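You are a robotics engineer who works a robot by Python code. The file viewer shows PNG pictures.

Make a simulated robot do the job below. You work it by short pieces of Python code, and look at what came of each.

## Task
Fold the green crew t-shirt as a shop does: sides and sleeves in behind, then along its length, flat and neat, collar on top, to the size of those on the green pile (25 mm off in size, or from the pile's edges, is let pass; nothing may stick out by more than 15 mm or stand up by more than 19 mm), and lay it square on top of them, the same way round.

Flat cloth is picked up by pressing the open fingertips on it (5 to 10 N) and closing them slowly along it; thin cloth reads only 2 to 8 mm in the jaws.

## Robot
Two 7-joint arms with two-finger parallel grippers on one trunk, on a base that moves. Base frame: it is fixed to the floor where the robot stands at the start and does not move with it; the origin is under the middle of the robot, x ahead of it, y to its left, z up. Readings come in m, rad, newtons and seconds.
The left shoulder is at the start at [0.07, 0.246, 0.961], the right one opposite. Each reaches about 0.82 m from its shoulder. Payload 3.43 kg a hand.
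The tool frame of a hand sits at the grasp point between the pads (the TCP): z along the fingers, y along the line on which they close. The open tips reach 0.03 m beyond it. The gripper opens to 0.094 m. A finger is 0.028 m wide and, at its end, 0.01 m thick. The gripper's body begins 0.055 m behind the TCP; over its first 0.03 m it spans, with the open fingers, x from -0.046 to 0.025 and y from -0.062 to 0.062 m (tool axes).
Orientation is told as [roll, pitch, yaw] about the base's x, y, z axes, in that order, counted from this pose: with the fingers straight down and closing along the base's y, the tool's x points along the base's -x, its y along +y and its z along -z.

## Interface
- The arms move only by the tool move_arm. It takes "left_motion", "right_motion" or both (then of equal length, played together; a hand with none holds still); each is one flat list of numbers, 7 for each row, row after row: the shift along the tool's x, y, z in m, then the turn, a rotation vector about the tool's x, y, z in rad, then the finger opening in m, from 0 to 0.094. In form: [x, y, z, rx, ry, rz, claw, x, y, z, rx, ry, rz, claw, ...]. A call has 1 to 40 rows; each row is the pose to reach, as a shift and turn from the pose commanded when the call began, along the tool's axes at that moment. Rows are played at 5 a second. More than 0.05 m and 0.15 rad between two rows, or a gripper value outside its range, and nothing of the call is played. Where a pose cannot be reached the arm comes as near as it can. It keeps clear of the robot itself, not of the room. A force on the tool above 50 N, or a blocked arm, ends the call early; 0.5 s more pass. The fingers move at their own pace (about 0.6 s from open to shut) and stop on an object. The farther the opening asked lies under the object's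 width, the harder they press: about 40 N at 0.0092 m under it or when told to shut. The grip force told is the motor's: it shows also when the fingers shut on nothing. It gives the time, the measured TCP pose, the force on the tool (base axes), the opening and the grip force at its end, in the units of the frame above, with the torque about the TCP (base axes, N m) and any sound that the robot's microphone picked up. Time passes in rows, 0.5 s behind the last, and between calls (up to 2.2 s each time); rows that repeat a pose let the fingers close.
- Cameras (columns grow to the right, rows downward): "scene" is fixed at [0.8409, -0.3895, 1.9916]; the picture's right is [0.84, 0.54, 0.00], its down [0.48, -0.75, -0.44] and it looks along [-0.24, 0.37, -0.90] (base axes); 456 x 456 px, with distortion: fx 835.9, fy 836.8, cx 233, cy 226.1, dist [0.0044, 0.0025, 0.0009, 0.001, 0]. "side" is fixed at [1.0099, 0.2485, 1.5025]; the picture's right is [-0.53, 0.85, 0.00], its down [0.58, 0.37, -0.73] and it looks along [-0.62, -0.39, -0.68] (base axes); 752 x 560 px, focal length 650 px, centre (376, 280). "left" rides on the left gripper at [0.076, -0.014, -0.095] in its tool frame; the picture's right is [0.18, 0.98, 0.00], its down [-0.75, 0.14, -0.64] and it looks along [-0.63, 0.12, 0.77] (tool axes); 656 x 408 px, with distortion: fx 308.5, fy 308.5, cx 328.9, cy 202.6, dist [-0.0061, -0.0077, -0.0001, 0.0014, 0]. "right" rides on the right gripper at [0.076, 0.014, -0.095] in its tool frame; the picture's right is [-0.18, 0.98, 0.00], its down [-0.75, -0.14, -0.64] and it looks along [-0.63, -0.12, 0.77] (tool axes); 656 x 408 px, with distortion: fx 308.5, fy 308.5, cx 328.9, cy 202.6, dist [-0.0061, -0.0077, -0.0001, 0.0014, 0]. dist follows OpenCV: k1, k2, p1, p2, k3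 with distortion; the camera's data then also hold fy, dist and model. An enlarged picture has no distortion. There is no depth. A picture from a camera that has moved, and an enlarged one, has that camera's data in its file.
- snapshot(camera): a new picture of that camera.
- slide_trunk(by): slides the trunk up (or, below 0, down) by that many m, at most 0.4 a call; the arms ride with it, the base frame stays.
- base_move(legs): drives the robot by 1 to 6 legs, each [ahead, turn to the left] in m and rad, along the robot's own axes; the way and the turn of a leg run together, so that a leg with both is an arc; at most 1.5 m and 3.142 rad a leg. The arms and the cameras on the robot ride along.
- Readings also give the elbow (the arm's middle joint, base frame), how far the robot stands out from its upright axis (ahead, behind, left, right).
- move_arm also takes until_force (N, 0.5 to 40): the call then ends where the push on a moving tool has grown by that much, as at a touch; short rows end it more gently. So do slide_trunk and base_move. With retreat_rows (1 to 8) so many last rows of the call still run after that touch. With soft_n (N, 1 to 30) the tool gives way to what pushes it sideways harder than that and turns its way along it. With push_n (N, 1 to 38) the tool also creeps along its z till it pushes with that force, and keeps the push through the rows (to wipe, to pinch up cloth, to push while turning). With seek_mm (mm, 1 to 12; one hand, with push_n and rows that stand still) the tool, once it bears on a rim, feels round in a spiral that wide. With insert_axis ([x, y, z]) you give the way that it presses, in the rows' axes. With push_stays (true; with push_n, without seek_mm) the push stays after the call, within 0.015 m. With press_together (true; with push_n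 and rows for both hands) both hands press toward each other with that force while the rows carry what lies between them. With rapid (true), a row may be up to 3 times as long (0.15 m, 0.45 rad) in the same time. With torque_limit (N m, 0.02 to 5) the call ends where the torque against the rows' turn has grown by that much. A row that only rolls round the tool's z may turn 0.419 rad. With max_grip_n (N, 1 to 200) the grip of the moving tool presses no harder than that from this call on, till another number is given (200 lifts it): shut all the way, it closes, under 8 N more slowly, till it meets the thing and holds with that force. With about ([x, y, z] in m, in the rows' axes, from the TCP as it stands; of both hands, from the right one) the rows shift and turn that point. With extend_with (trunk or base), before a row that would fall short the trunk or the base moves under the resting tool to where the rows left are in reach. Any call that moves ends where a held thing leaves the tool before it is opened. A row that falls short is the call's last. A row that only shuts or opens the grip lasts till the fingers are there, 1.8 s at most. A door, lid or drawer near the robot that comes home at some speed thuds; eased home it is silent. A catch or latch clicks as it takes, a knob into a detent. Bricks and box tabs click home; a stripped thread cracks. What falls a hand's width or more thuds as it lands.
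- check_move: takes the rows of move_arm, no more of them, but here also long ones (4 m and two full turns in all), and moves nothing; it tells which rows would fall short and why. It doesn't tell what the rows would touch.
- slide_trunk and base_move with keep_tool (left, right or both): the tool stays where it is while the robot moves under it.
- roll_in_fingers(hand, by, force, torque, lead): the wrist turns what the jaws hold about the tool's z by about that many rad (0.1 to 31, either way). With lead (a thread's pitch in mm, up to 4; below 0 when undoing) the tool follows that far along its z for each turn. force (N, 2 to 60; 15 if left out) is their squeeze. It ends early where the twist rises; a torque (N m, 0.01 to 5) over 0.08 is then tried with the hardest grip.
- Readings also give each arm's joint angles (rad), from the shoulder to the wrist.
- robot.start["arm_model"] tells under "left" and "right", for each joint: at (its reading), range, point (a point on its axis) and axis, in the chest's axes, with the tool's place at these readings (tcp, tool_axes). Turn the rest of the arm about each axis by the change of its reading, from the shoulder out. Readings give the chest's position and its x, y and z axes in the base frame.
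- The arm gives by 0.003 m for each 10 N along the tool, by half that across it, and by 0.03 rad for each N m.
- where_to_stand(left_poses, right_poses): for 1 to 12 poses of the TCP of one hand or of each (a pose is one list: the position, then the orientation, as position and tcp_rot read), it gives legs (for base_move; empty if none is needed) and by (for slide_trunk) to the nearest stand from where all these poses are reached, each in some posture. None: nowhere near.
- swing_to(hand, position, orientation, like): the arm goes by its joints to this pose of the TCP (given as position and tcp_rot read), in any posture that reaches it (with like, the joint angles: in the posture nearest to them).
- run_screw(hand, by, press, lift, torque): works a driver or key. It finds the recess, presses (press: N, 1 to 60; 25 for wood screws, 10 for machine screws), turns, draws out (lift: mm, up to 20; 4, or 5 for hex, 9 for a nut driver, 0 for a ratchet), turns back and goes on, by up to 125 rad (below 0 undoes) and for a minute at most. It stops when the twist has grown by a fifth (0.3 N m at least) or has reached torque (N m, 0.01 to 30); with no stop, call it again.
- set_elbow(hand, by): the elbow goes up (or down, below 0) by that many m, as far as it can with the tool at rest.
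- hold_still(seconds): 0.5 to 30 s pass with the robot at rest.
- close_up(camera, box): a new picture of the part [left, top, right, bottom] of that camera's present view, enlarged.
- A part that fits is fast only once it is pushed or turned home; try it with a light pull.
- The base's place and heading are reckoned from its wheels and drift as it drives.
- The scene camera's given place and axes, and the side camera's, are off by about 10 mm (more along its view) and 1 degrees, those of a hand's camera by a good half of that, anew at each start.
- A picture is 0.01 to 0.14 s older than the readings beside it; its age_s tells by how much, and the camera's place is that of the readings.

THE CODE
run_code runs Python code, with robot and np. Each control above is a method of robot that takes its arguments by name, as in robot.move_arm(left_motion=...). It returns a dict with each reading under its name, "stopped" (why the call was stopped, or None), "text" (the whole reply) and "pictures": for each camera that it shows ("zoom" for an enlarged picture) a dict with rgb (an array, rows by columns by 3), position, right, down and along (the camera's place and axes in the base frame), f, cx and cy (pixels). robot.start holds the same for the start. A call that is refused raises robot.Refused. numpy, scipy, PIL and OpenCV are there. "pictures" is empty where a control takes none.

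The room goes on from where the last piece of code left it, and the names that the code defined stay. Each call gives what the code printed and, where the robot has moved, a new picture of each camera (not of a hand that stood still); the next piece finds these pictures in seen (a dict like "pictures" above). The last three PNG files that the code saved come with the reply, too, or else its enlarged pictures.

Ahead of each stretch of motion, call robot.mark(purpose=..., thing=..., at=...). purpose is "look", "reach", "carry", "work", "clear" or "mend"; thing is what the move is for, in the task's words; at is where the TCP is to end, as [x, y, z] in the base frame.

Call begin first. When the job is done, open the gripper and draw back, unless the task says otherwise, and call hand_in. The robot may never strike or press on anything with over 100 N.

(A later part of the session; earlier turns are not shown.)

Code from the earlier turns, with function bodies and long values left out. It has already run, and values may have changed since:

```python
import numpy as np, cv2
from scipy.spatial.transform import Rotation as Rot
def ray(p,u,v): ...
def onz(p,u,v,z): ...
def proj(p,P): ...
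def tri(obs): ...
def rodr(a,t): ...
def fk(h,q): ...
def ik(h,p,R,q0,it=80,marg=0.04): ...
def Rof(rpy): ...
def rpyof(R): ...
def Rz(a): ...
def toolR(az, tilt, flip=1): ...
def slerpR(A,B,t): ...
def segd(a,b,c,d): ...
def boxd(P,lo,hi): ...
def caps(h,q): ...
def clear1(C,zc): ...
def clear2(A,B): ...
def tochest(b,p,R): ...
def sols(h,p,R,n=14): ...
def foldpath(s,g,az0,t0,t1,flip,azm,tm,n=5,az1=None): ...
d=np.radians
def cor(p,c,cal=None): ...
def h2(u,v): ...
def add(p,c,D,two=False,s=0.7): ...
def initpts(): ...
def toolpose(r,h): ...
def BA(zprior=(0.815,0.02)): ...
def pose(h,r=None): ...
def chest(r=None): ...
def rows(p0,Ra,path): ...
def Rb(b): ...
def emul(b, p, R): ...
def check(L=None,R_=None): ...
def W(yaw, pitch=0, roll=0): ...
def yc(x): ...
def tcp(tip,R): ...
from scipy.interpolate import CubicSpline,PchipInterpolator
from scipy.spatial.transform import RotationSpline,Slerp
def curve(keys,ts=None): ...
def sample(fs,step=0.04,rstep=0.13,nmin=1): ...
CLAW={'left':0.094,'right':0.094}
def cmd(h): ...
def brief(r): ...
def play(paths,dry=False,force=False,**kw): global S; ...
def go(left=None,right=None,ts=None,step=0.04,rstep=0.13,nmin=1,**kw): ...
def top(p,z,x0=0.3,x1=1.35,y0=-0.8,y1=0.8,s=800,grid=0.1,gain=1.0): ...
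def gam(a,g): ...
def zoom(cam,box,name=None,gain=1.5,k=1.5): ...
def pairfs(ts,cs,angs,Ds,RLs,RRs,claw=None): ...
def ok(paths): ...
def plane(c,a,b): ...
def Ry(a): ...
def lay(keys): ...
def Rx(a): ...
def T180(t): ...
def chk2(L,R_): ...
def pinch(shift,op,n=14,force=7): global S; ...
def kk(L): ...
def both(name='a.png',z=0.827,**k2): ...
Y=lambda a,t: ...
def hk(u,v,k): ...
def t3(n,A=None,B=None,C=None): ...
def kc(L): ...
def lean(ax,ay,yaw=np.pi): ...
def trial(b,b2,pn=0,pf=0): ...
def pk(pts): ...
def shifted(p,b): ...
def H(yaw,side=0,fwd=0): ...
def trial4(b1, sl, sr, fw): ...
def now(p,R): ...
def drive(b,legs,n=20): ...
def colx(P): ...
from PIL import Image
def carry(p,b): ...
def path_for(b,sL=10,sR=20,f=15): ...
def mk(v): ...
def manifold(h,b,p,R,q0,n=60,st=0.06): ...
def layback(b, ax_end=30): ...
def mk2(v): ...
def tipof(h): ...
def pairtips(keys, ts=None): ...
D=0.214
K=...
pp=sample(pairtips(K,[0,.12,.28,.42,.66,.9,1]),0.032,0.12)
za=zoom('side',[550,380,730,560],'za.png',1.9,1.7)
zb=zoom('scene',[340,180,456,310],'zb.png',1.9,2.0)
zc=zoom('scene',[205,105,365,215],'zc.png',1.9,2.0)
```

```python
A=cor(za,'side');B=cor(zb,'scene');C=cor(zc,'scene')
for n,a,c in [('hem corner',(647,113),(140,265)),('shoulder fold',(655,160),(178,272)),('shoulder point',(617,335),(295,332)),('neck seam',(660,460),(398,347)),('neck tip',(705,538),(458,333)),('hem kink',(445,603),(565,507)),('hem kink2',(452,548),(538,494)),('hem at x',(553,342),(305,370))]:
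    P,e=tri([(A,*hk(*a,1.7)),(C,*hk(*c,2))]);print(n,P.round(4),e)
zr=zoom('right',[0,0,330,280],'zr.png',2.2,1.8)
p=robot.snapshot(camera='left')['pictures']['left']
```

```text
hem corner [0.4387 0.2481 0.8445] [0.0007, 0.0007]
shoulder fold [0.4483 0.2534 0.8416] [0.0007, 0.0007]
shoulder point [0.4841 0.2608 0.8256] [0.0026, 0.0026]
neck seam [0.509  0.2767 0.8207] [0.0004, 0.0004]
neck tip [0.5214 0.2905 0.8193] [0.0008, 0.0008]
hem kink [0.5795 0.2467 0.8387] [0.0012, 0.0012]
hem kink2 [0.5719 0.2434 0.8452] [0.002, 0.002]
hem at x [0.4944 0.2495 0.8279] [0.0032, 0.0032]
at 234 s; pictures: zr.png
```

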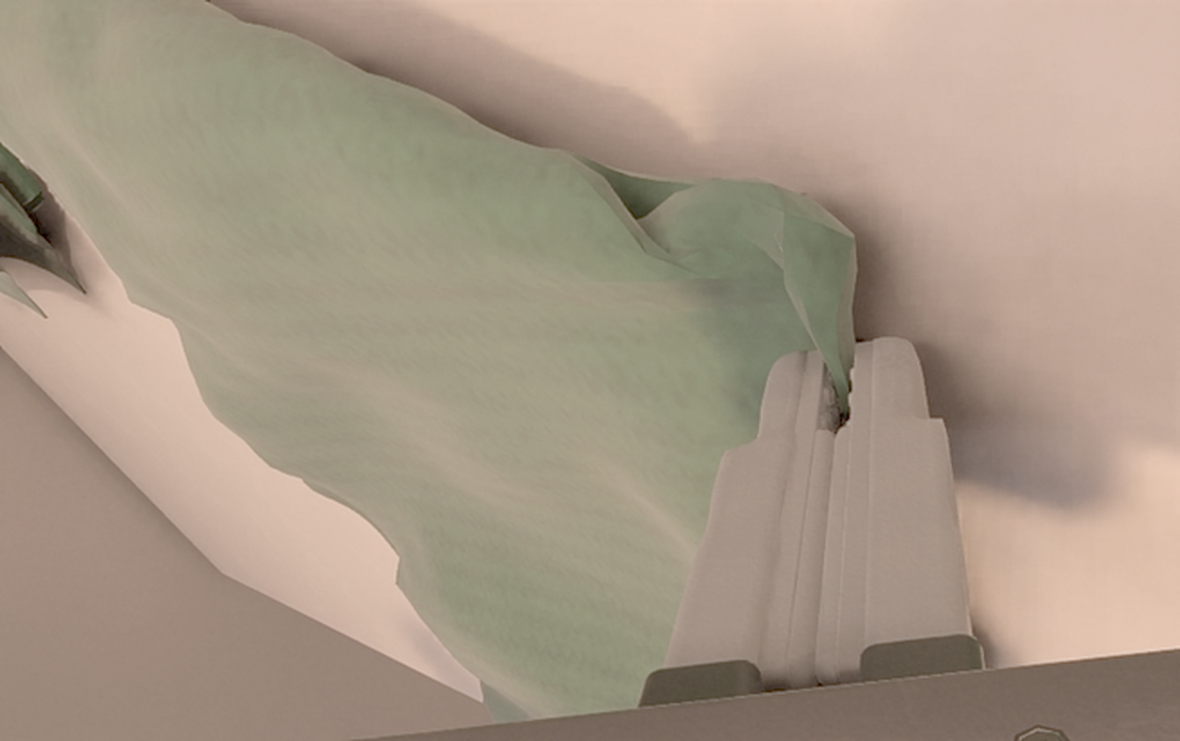

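```python
for axl,ayl in((26,-10),(15,-10),(10,0),(15,10),(5,10)):
    K=[((0.634,-0.10,0.836),180,D,H(180,axl,ayl),H(180,25,0),0),((0.634,-0.108,0.846),180,D,H(180,axl,ayl),H(180,25,0),0.03),((0.634,-0.115,0.90),180,D,H(180,axl-5,ayl),H(180,18,0),0.045)]
    pp=sample(pairtips(K),0.02,0.1);print(axl,ayl,ok(pp)[1][:150])
bn=(0.2096,-0.0827,0.466,1.2163)
for hb in(-0.35,-0.5):
  bq=(0.2096,-0.0827,hb,1.2163)
  L=[(bn,(0.53,0.0,0.91),H(180,5,0)),(bn,(0.53,0.19,0.88),H(180,-10,0)),(bn,(0.53,0.19,0.825),H(180,-10,0)),(bn,(0.535,0.05,0.98),H(180,0,0)),(bn,(0.54,-0.08,1.09),H(180,0,-3)),(bq,(0.54,-0.08,1.09),H(180,0,-3)),(bq,(0.55,-0.25,1.0),H(180,-8,0)),(bq,(0.555,-0.41,0.835),H(180,-15,0))]
  R_=[(bn,(0.74,0.0,0.91),H(180,10,0)),(bn,(0.74,0.19,0.88),H(180,0,5)),(bn,(0.74,0.19,0.825),H(180,-3,5)),(bn,(0.745,0.05,0.98),H(180,0,5)),(bn,(0.75,-0.08,1.09),H(180,0,5)),(bq,(0.75,-0.08,1.09),H(180,0,5)),(bq,(0.76,-0.25,1.0),H(180,0,5)),(bq,(0.765,-0.41,0.835),H(180,0,5))]
  print(hb,chk2([(b,np.array(p),R) for b,p,R in L],[(b,np.array(p),R) for b,p,R in R_]))
```

```text
26 -10 left hand would fall short: row 2, 3, 4, 5, 6, 7, 8 (row 2: the arm would meet the robot's body; short by 0.015 m and 0.0 rad; no clear posture reache
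15 -10 left hand would fall short: row 2, 3, 4, 5, 6 (row 2: the arm would meet the robot's body; short by 0.005 m and 0.017 rad; another posture of the arm 
10 0 every row is in reach
15 10 every row is in reach
5 10 every row is in reach
-0.35 every row is in reach
-0.5 right hand would fall short: row 6, 7 (row 6: joint 2 at its end (1 is at the shoulder); short by 0.058 m and 0.122 rad; another posture of the arm reaches the last pose; with extend_with the robot looks for a place from which the rows are in reach)
at 234 s; pictures: scene, side
```

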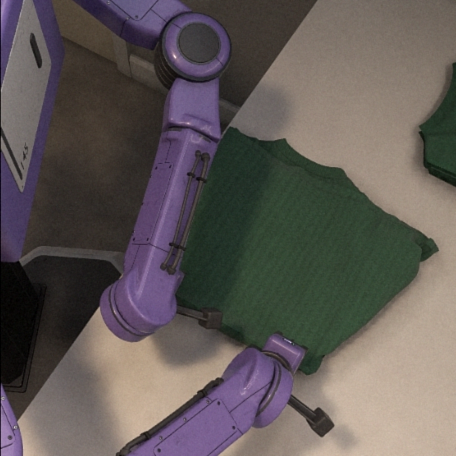

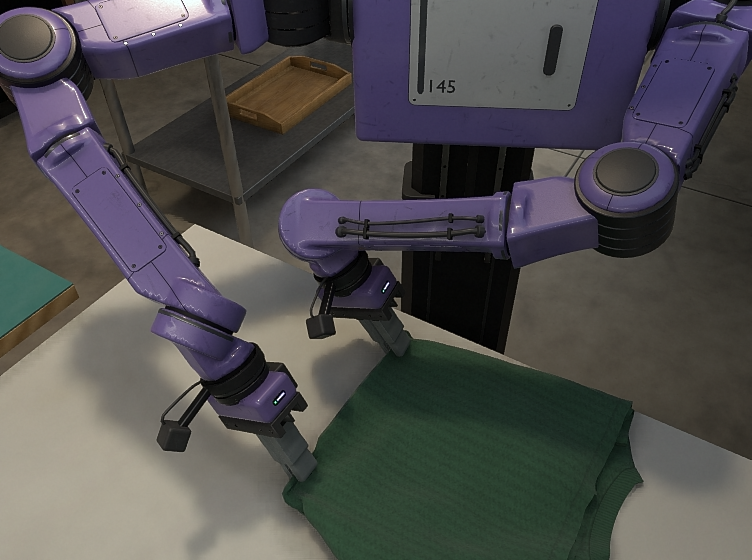

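```python
K=[((0.634,-0.10,0.836),180,D,H(180,12,4),H(180,22,0),0)]
p1=sample(pairtips(K),0.02,0.1)
K=[((0.634,-0.10,0.836),180,D,H(180,12,4),H(180,22,0),0),((0.634,-0.103,0.842),180,D,H(180,12,4),H(180,22,0),0.026),((0.634,-0.108,0.875),180,D,H(180,11,4),H(180,20,0),0.04),((0.635,-0.05,0.92),180,D,H(180,8,2),H(180,12,0),0.045),((0.637,0.12,0.905),180,0.205,H(180,-6,0),H(180,3,4),0.045)]
fs=pairtips(K,[0,.2,.35,.5,.7,1])
T=np.r_[np.linspace(0,.2,5)[1:],0.28,0.35,0.35,0.43,0.5,0.57,0.64,0.7,0.76,0.82,0.87,0.92,0.96,1]
pp={h:[f(t) for t in T] for h,f in fs.items()}
print(max(np.linalg.norm(a[0]-b[0]) for a,b in zip(pp['left'],pp['left'][1:])))
robot.mark(purpose='mend',thing='green t-shirt: let the fold go and reach for the hem',at=[0.637,0.12,0.935])
play(pp)
both('a.png',0.835,x0=0.40,x1=0.90,y0=-0.2,y1=0.36,s=1500)
```

```text
0.03264586371938076
18 rows
t 238.1 stopped None
left [0.5343, 0.1235, 0.9345] [  6.2   0.2 179.8] F [0.1, -1.1, 0.0] open 0.0458 0.1 elb [0.308, 0.392, 1.1] q [1.086, 0.578, 1.773, 2.021, 0.611, 1.936, 0.286]
right [0.7369, 0.119, 0.9349] [ -2.9   3.8 179.8] F [0.8, -1.1, -0.5] open 0.0444 0.1 elb [0.665, -0.203, 1.232] q [1.67, 0.321, 1.171, 1.381, -1.072, -1.388, -1.246]
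base [0.2097, -0.0845, 0.466] chest [0.2098, -0.0832, 1.215] []
at 238 s; pictures: scene, right, left, side, a.png
```

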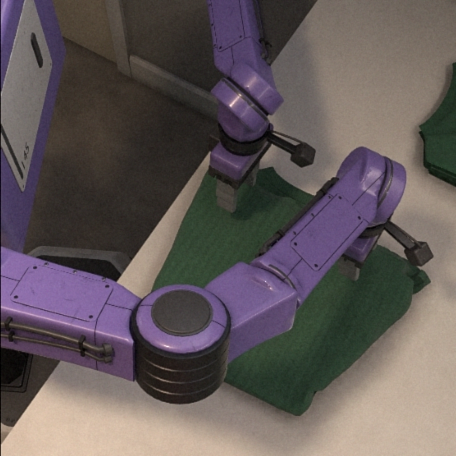

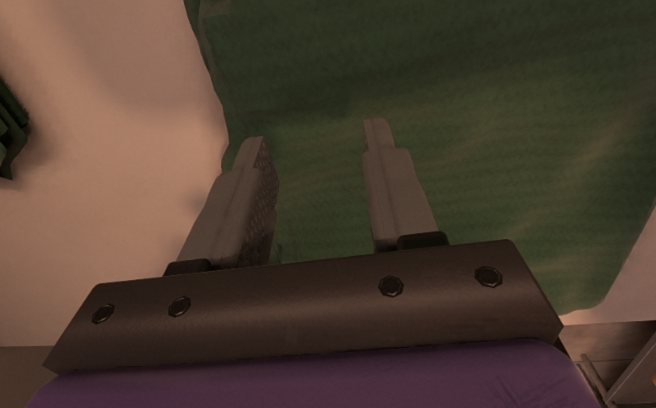

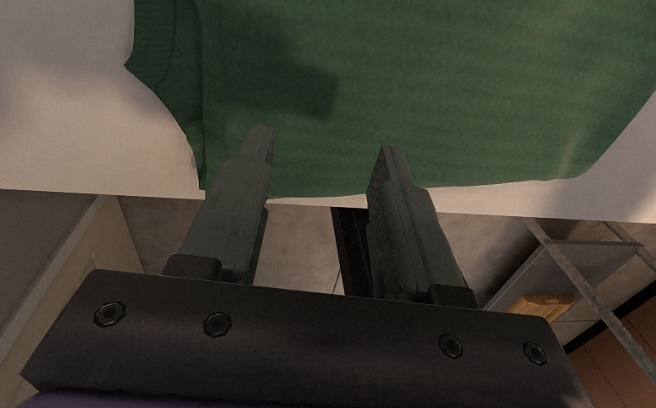

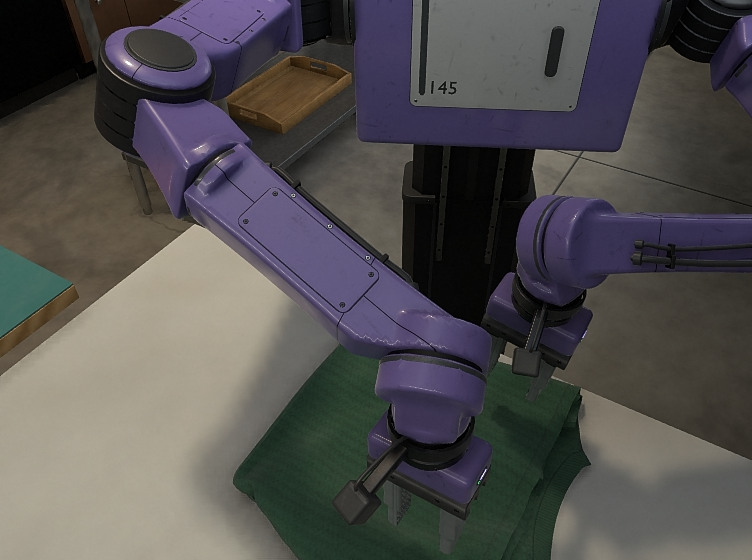

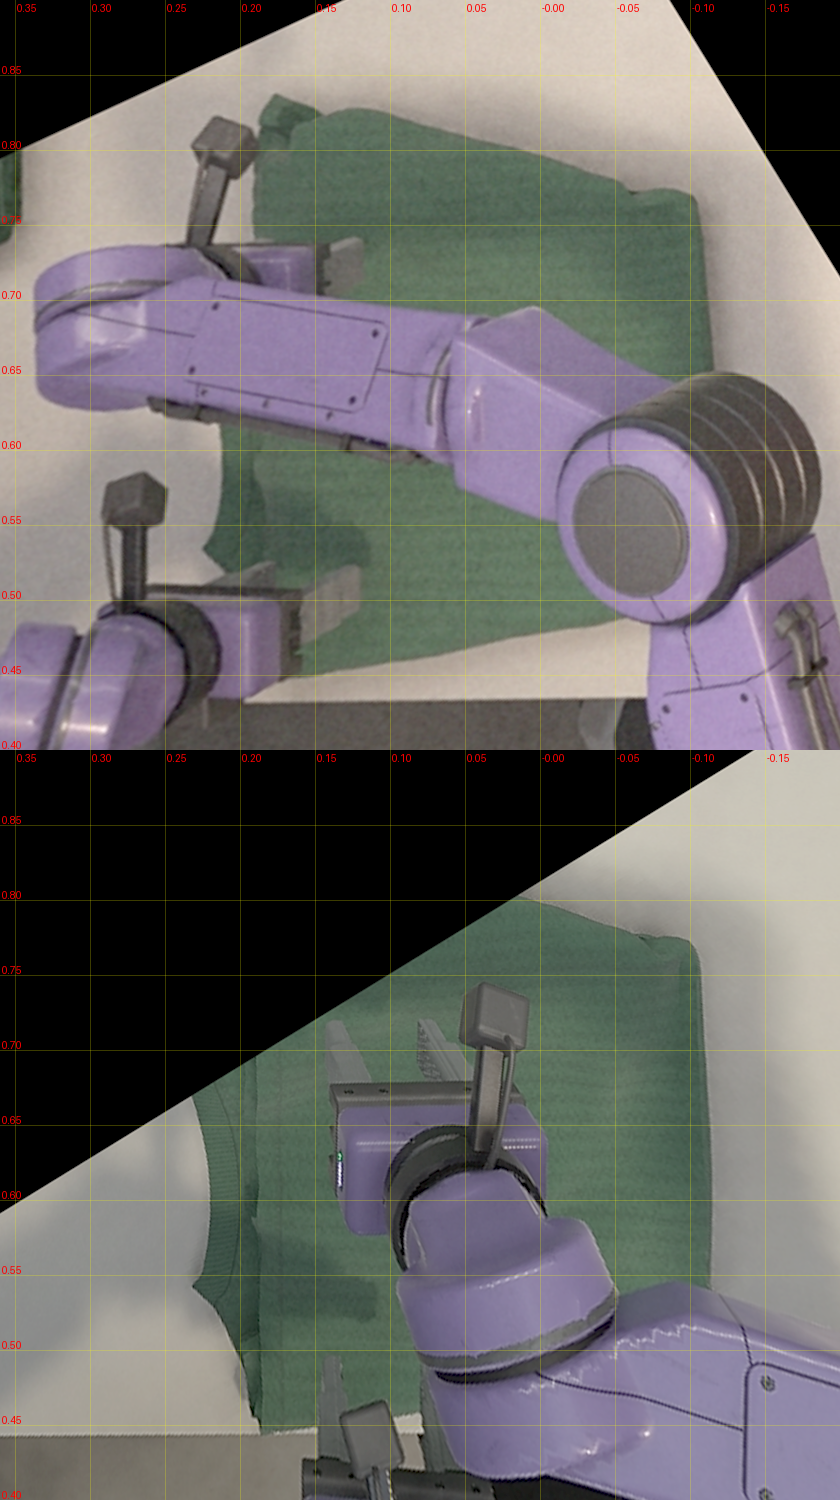

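```python
zr=zoom('right',[150,0,330,200],'zr.png',2.2,1.8)
zl=zoom('left',[110,0,300,200],'zl.png',2.2,1.8)
k3=dict(x0=0.42,x1=0.86,y0=0.08,y1=0.26,s=2200,grid=0.02,gain=2.0)
ims=[top(zr,0.835,**k3),top(zl,0.835,**k3),top(cor(robot.close_up(camera='side',box=[500,370,680,560])['pictures']['zoom'],'side'),0.835,**k3)]
I=Image.new('RGB',(ims[0].width*3,ims[0].height));[I.paste(m,(i*m.width,0)) for i,m in enumerate(ims)];I.save('a.png')
```

```text
at 238 s; pictures: zr.png, zl.png, a.png
```

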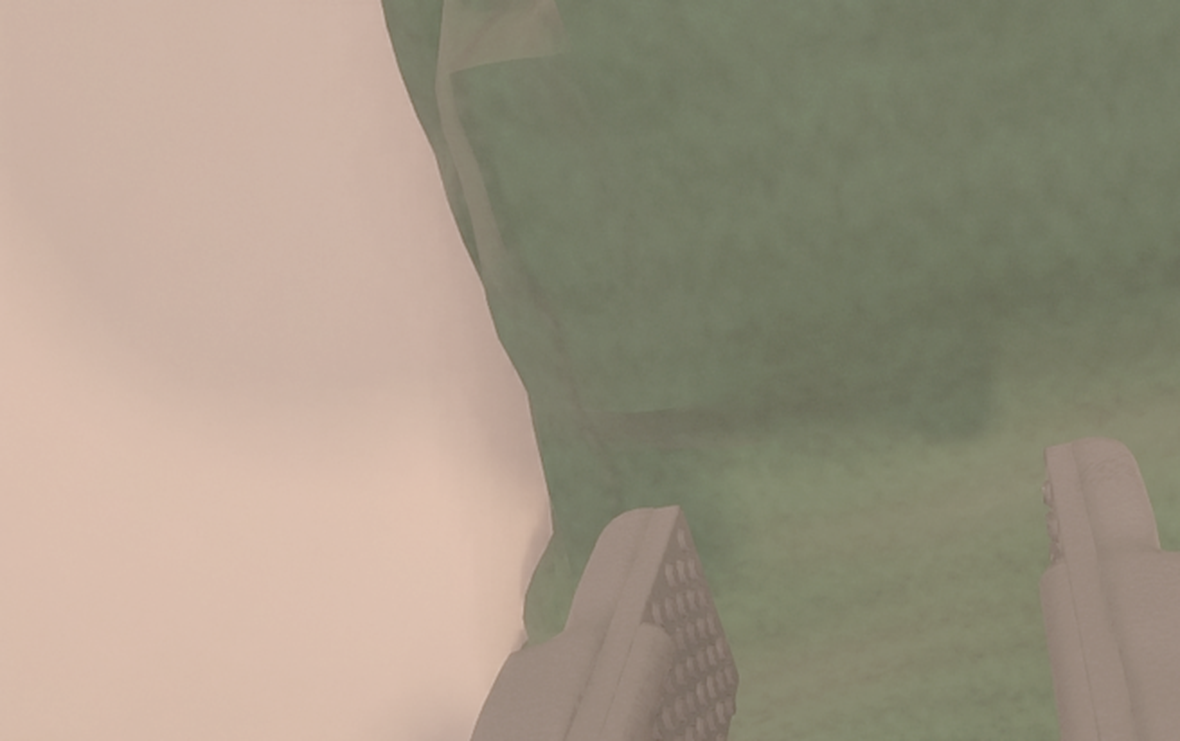

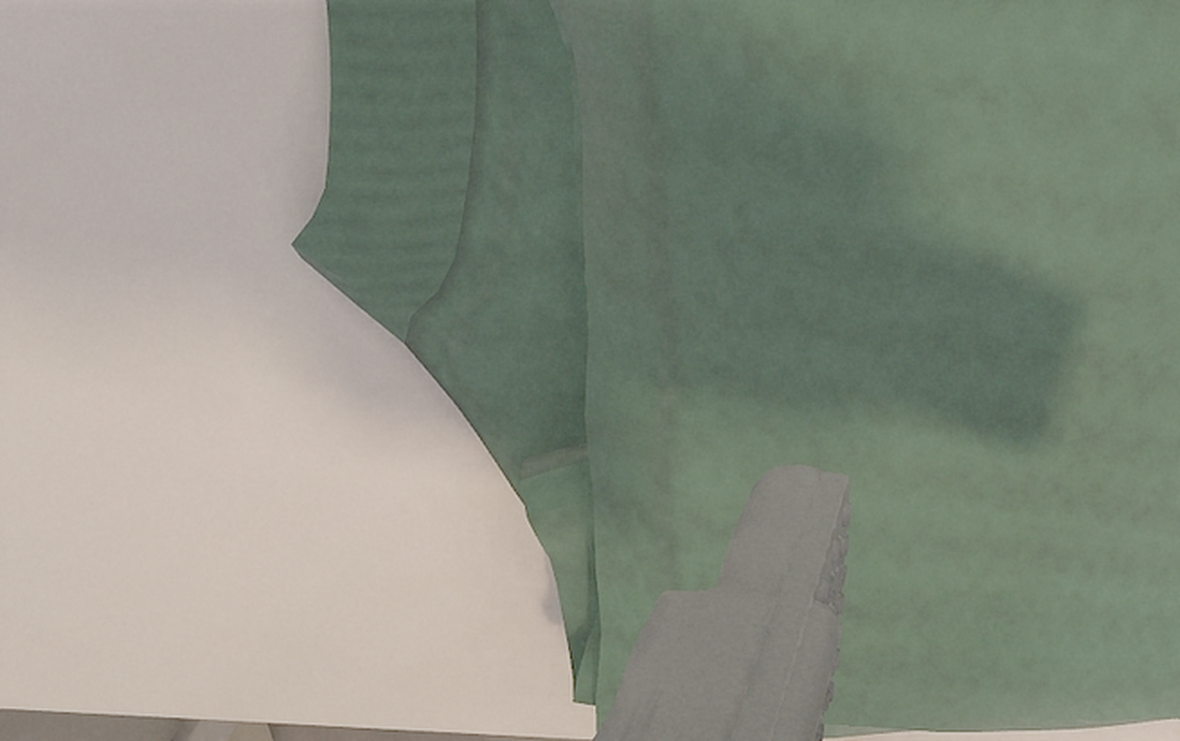

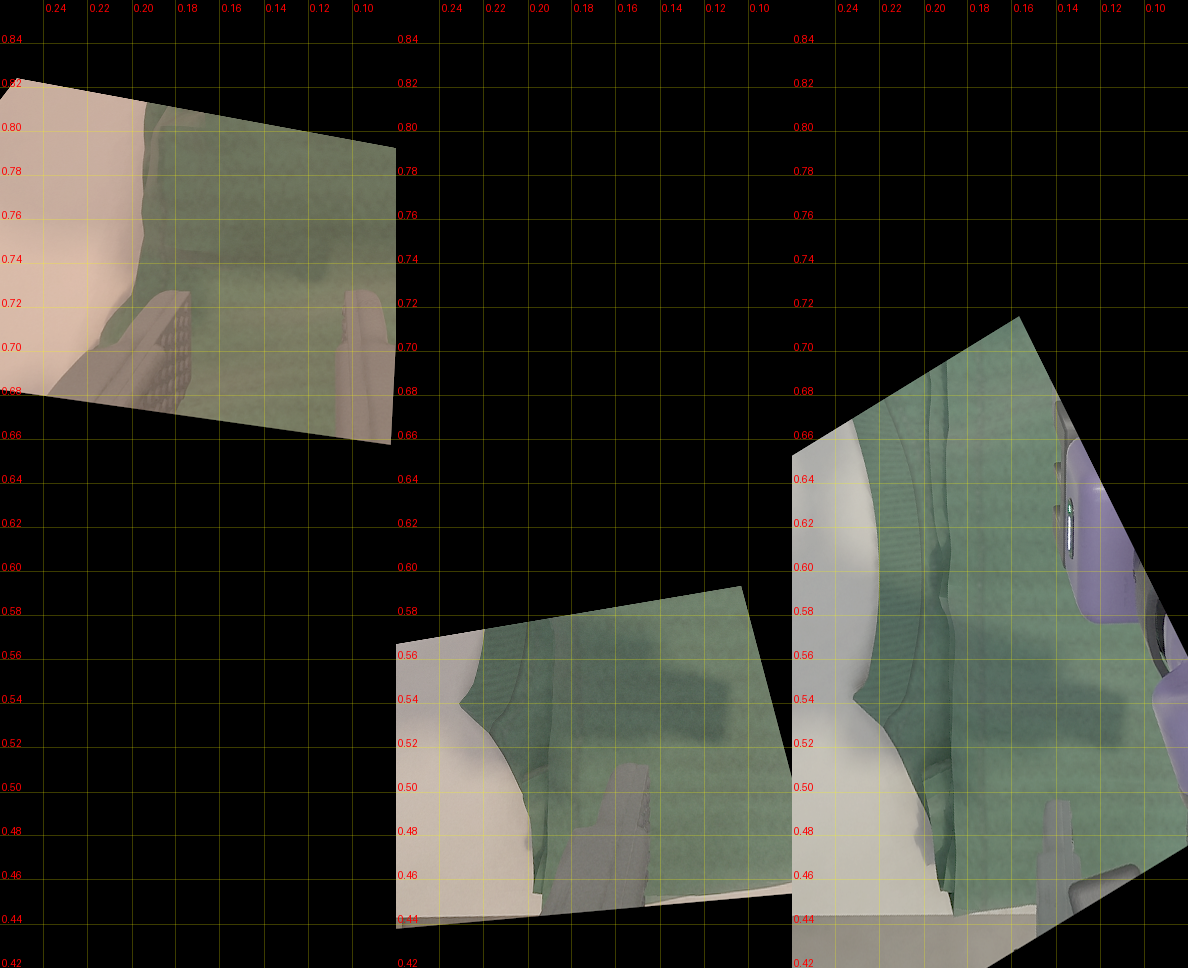

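```python
RL=H(180,-3.5,0);RR=H(180,-1,3)
GL=np.array([0.55,0.175,0.8282]);GR=np.array([0.755,0.182,0.8288])
robot.mark(purpose='reach',thing='hem of the green t-shirt',at=[0.652,0.179,0.858])
go(left=kc([(GL+[0,-0.003,0.03],RL,0.049),(GL,RL,0.049)]),right=kc([(GR+[0,-0.003,0.03],RR,0.049),(GR,RR,0.049)]),ts=[0,.6,1],step=0.016)
zr=zoom('right',[210,40,430,220],'zr.png',2.2,1.5)
zl=zoom('left',[210,40,430,220],'zl.png',2.2,1.5)
za=zoom('side',[480,380,640,560],'za.png',1.9,1.5)
```

```text
8 rows
t 240.2 stopped None
left [0.55, 0.1765, 0.8586] [ 3.700e+00 -1.000e-01  1.797e+02] F [0.2, -0.6, 1.4] open 0.049 0.0 elb [0.287, 0.394, 1.08] q [0.986, 0.625, 1.731, 1.854, 0.564, 1.78, 0.176]
right [0.7528, 0.1827, 0.8597] [   1.2    3.1 -179.9] F [0.6, -0.2, 2.2] open 0.0473 0.1 elb [0.613, -0.101, 1.164] q [1.431, -0.079, 1.152, 0.707, -0.998, -1.426, -1.475]
base [0.2098, -0.0845, 0.465] chest [0.2094, -0.0832, 1.2153] []
at 241 s; pictures: scene, right, left, side, zr.png, zl.png, za.png
```

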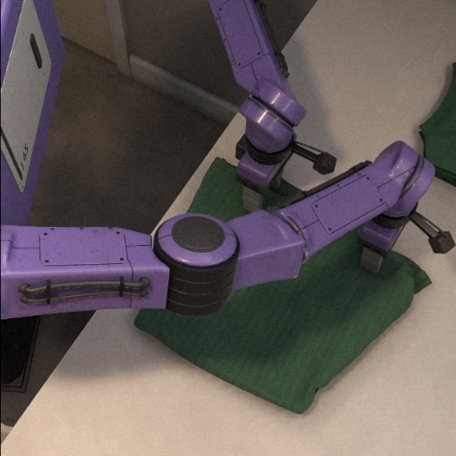

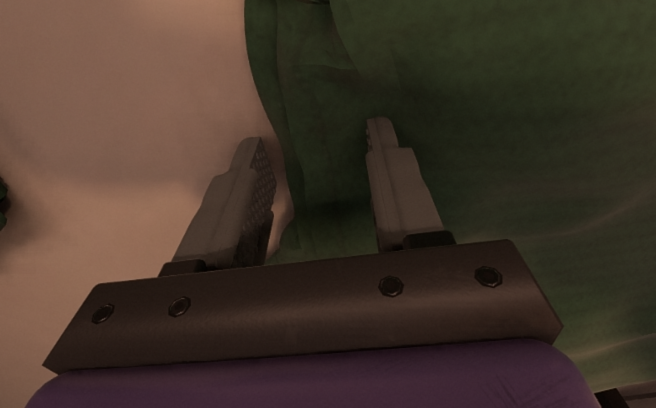

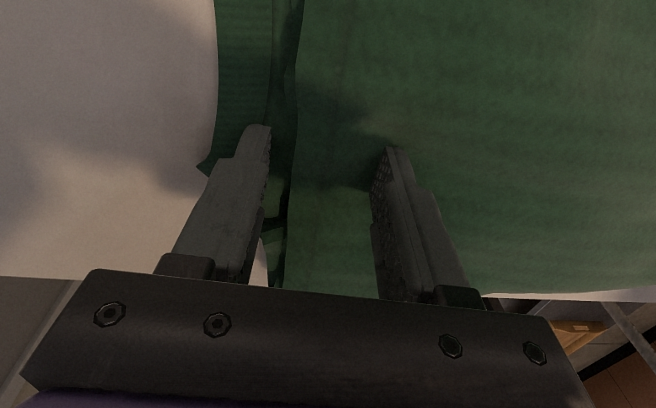

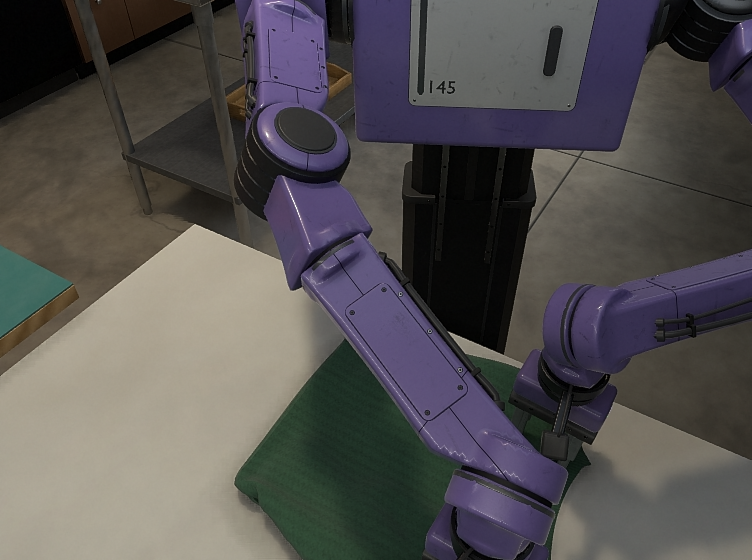

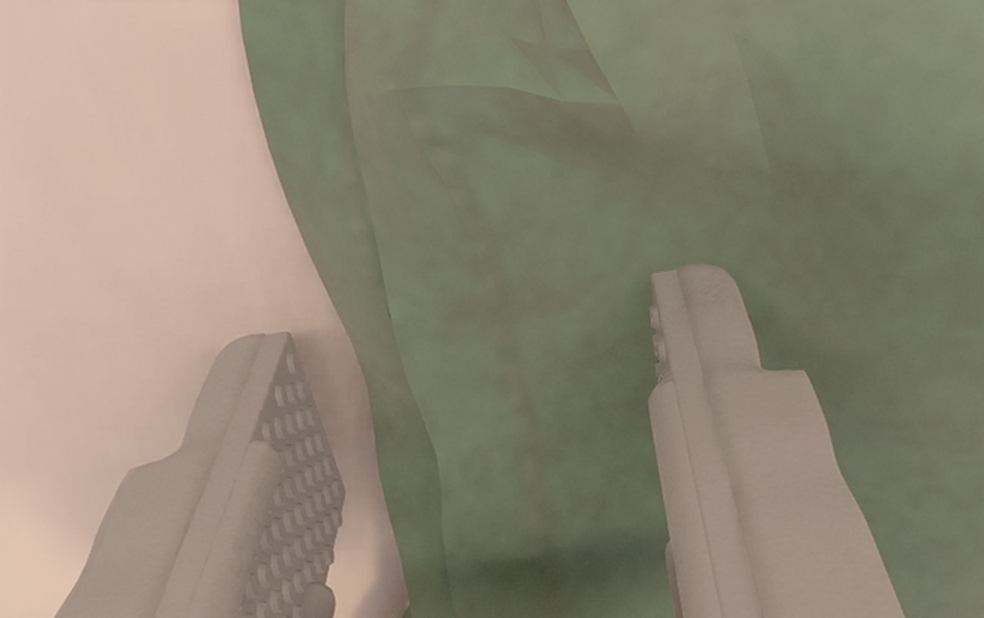

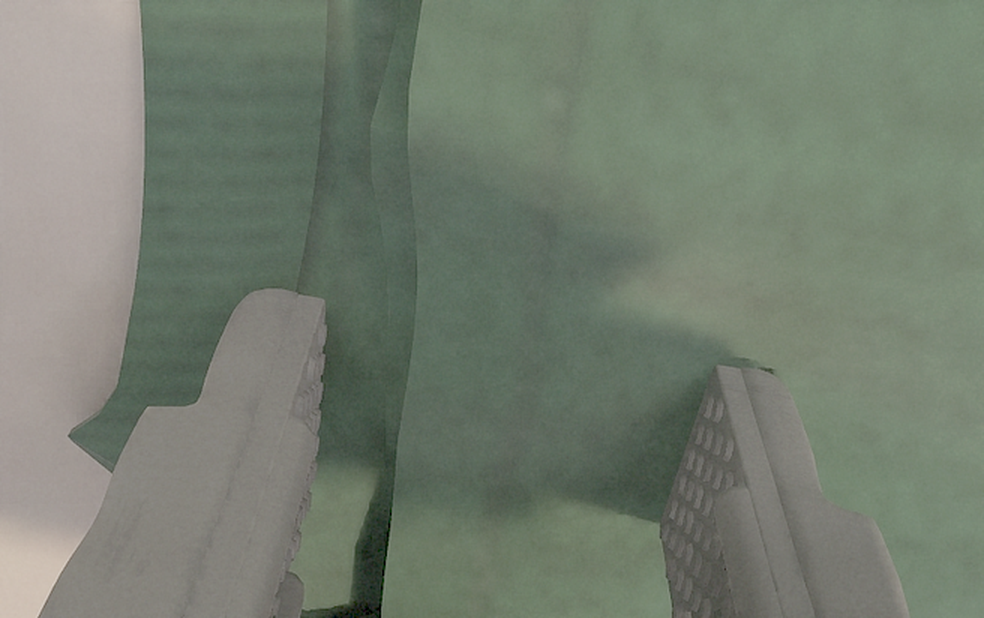

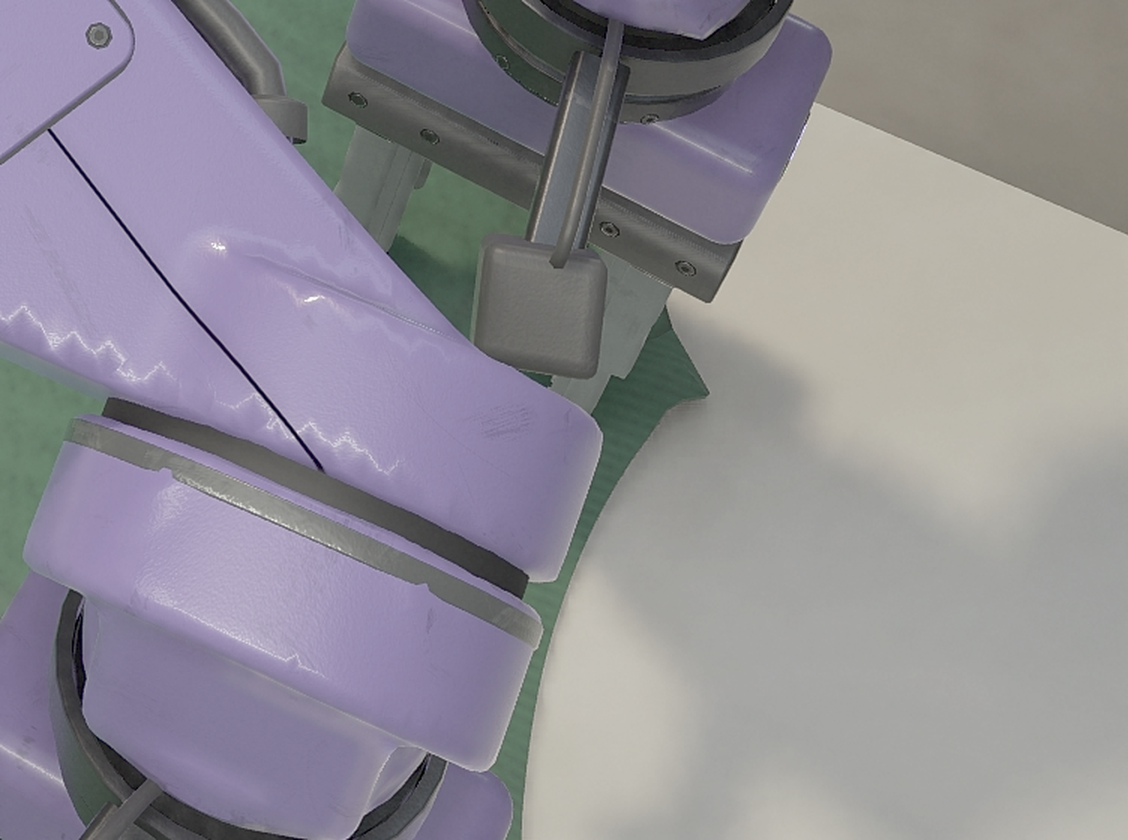

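```python
n=12;pp={'left':[],'right':[]}
for i in range(1,n+3):
    f=min(1,i/n);g=min(1,(i+1)/n)
    pp['left'].append((tcp(GL+np.array([0,-0.0225,0.0012])*g,RL),RL,0.049*(1-f)))
    pp['right'].append((tcp(GR+np.array([0,-0.0225,0.0008])*g,RR),RR,0.049*(1-f)))
for dz,dy in((0.006,0.0),(0.018,-0.003),(0.034,-0.008),(0.048,-0.013)):
    pp['left'].append((tcp(GL+[0,-0.0225+dy,dz],RL),RL,0));pp['right'].append((tcp(GR+[0,-0.0225+dy,dz],RR),RR,0))
robot.mark(purpose='mend',thing='hem of the green t-shirt: pinch it up',at=[0.652,0.143,0.906])
play(pp)
zr=zoom('right',[130,0,450,240],'zr.png',2.2,1.5)
zl=zoom('left',[150,0,450,240],'zl.png',2.2,1.5)
za=zoom('side',[480,360,660,560],'za.png',1.9,1.5)
```

```text
18 rows
t 244.1 stopped stopped in row 11 (right hand): the held thing left the tool; the commanded pose is now the measured one
left [0.5499, 0.1545, 0.8601] [  3.5   0.  179.8] F [0.3, -0.9, 1.3] open 0.0052 5.2 elb [0.298, 0.386, 1.078] q [0.991, 0.576, 1.712, 1.859, 0.539, 1.796, 0.227]
right [0.7528, 0.1613, 0.8599] [   1.     2.9 -179.9] F [0.2, 0.3, 2.1] open 0.0049 3.3 elb [0.632, -0.128, 1.17] q [1.454, 0.038, 1.173, 0.881, -1.056, -1.408, -1.419]
base [0.2098, -0.0845, 0.466] chest [0.2094, -0.0828, 1.2157] []
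at 244 s; pictures: scene, right, left, side, zr.png, zl.png, za.png
```

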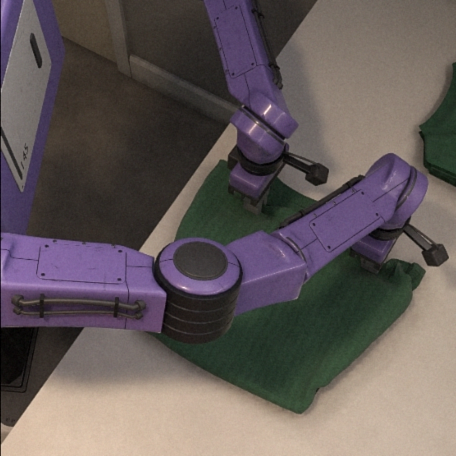

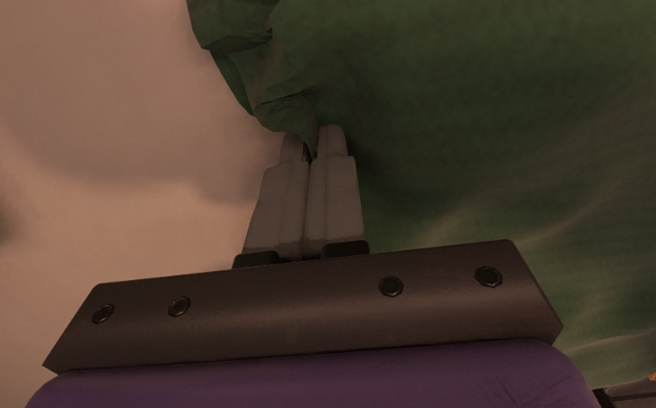

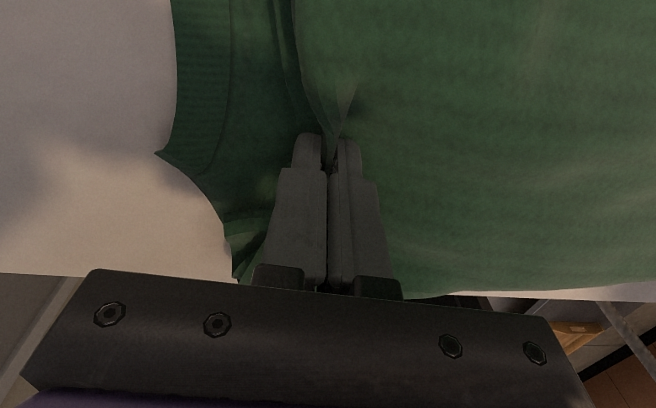

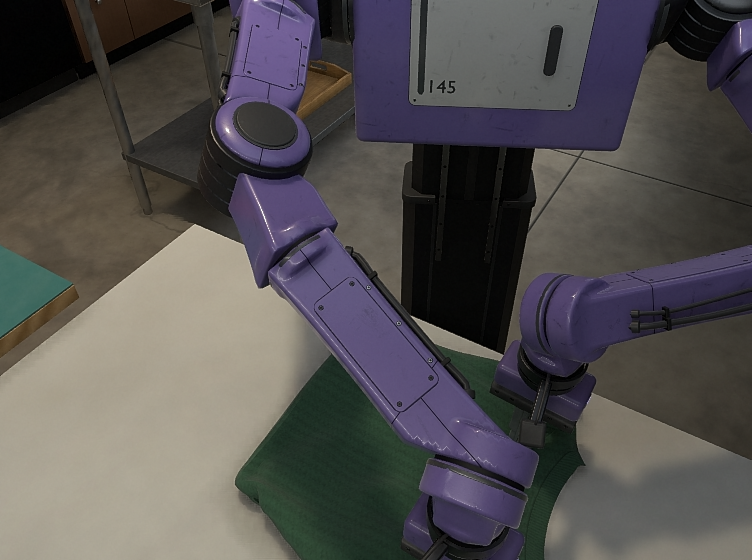

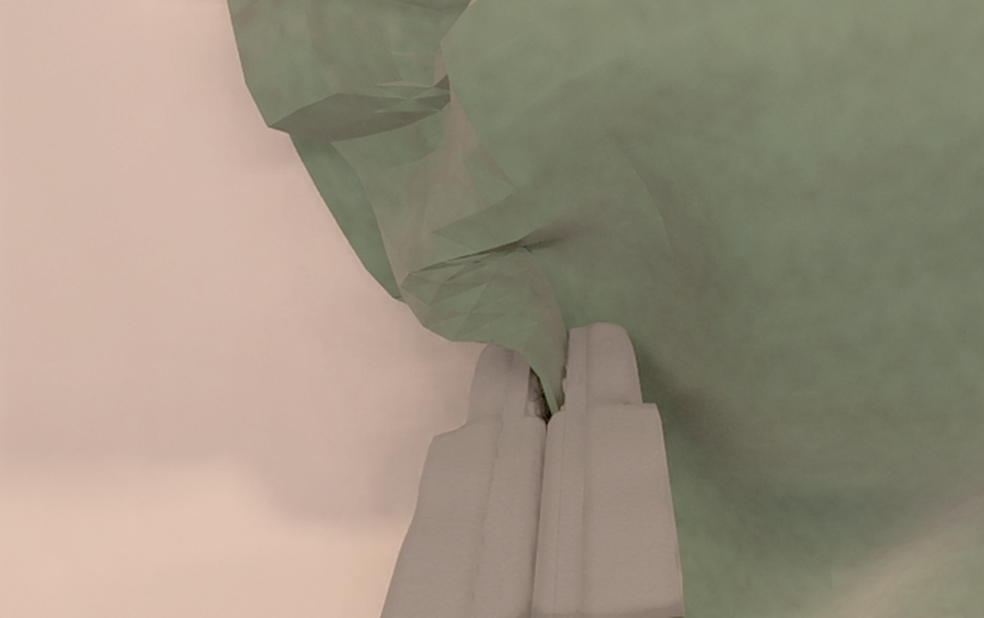

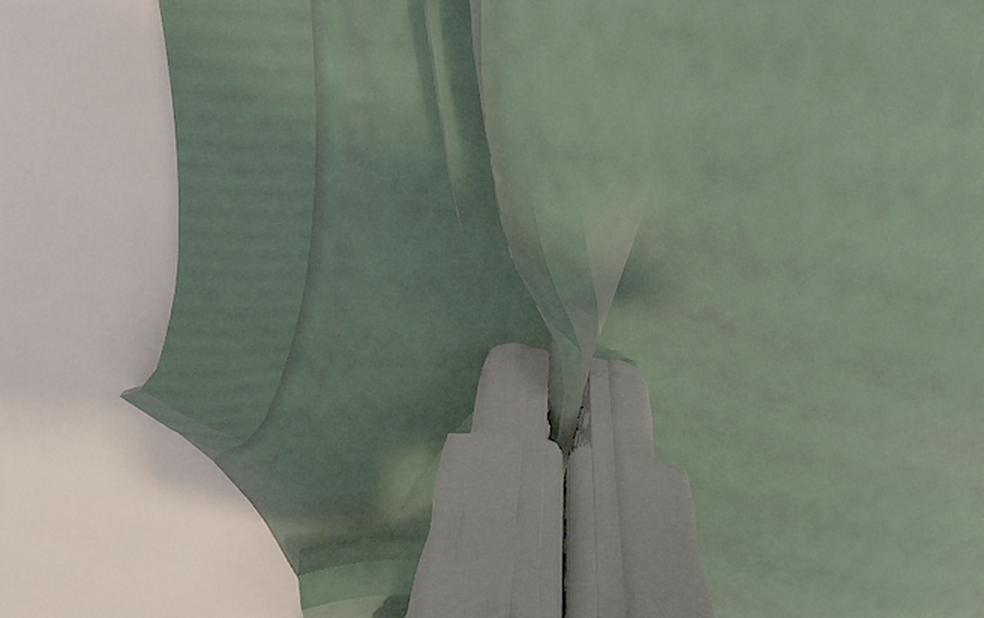

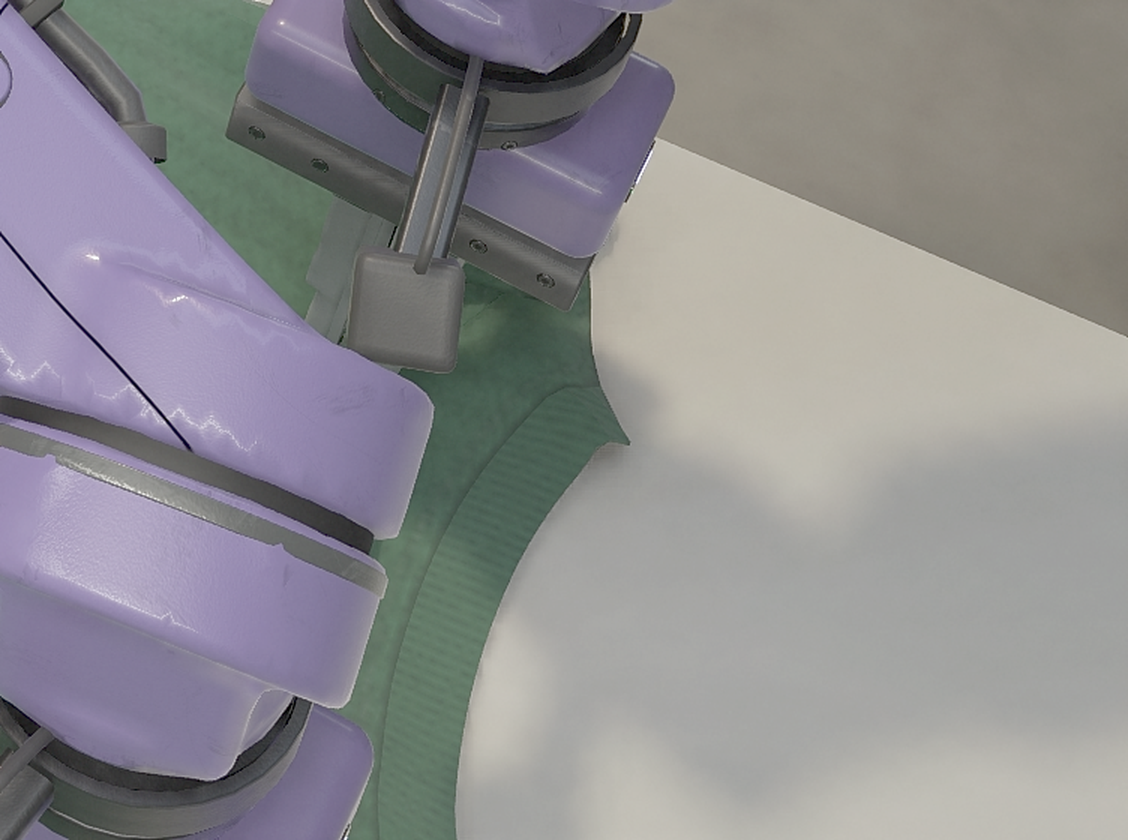

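```python
pp={'left':[],'right':[]}
for h in pp:
    t,R=tipof(h)
    for dz,dy in((0,0),(0,0),(0,0),(0.006,0.0),(0.018,-0.003),(0.034,-0.008),(0.048,-0.013)):
        pp[h].append((tcp(t+[0,dy,dz],R),R,0))
play(pp)
zr=zoom('right',[130,0,450,240],'zr.png',2.2,1.5)
zl=zoom('left',[150,0,450,240],'zl.png',2.2,1.5)
za=zoom('side',[480,360,660,560],'za.png',1.9,1.5)
```

```text
7 rows
t 251.1 stopped None
left [0.5494, 0.1417, 0.9084] [ 3.400e+00 -1.000e-01  1.798e+02] F [-0.3, -0.5, -0.1] open 0.0052 5.6 elb [0.311, 0.389, 1.098] q [1.086, 0.564, 1.726, 1.93, 0.579, 1.899, 0.248]
right [0.7532, 0.1486, 0.9077] [   1.     2.9 -179.9] F [0.1, -0.8, -1.6] open 0.0035 40.1 elb [0.648, -0.151, 1.206] q [1.576, 0.133, 1.166, 1.061, -0.995, -1.459, -1.349]
base [0.2097, -0.0845, 0.465] chest [0.2098, -0.0827, 1.2157] []
at 252 s; pictures: scene, right, left, side, zr.png, zl.png, za.png
```

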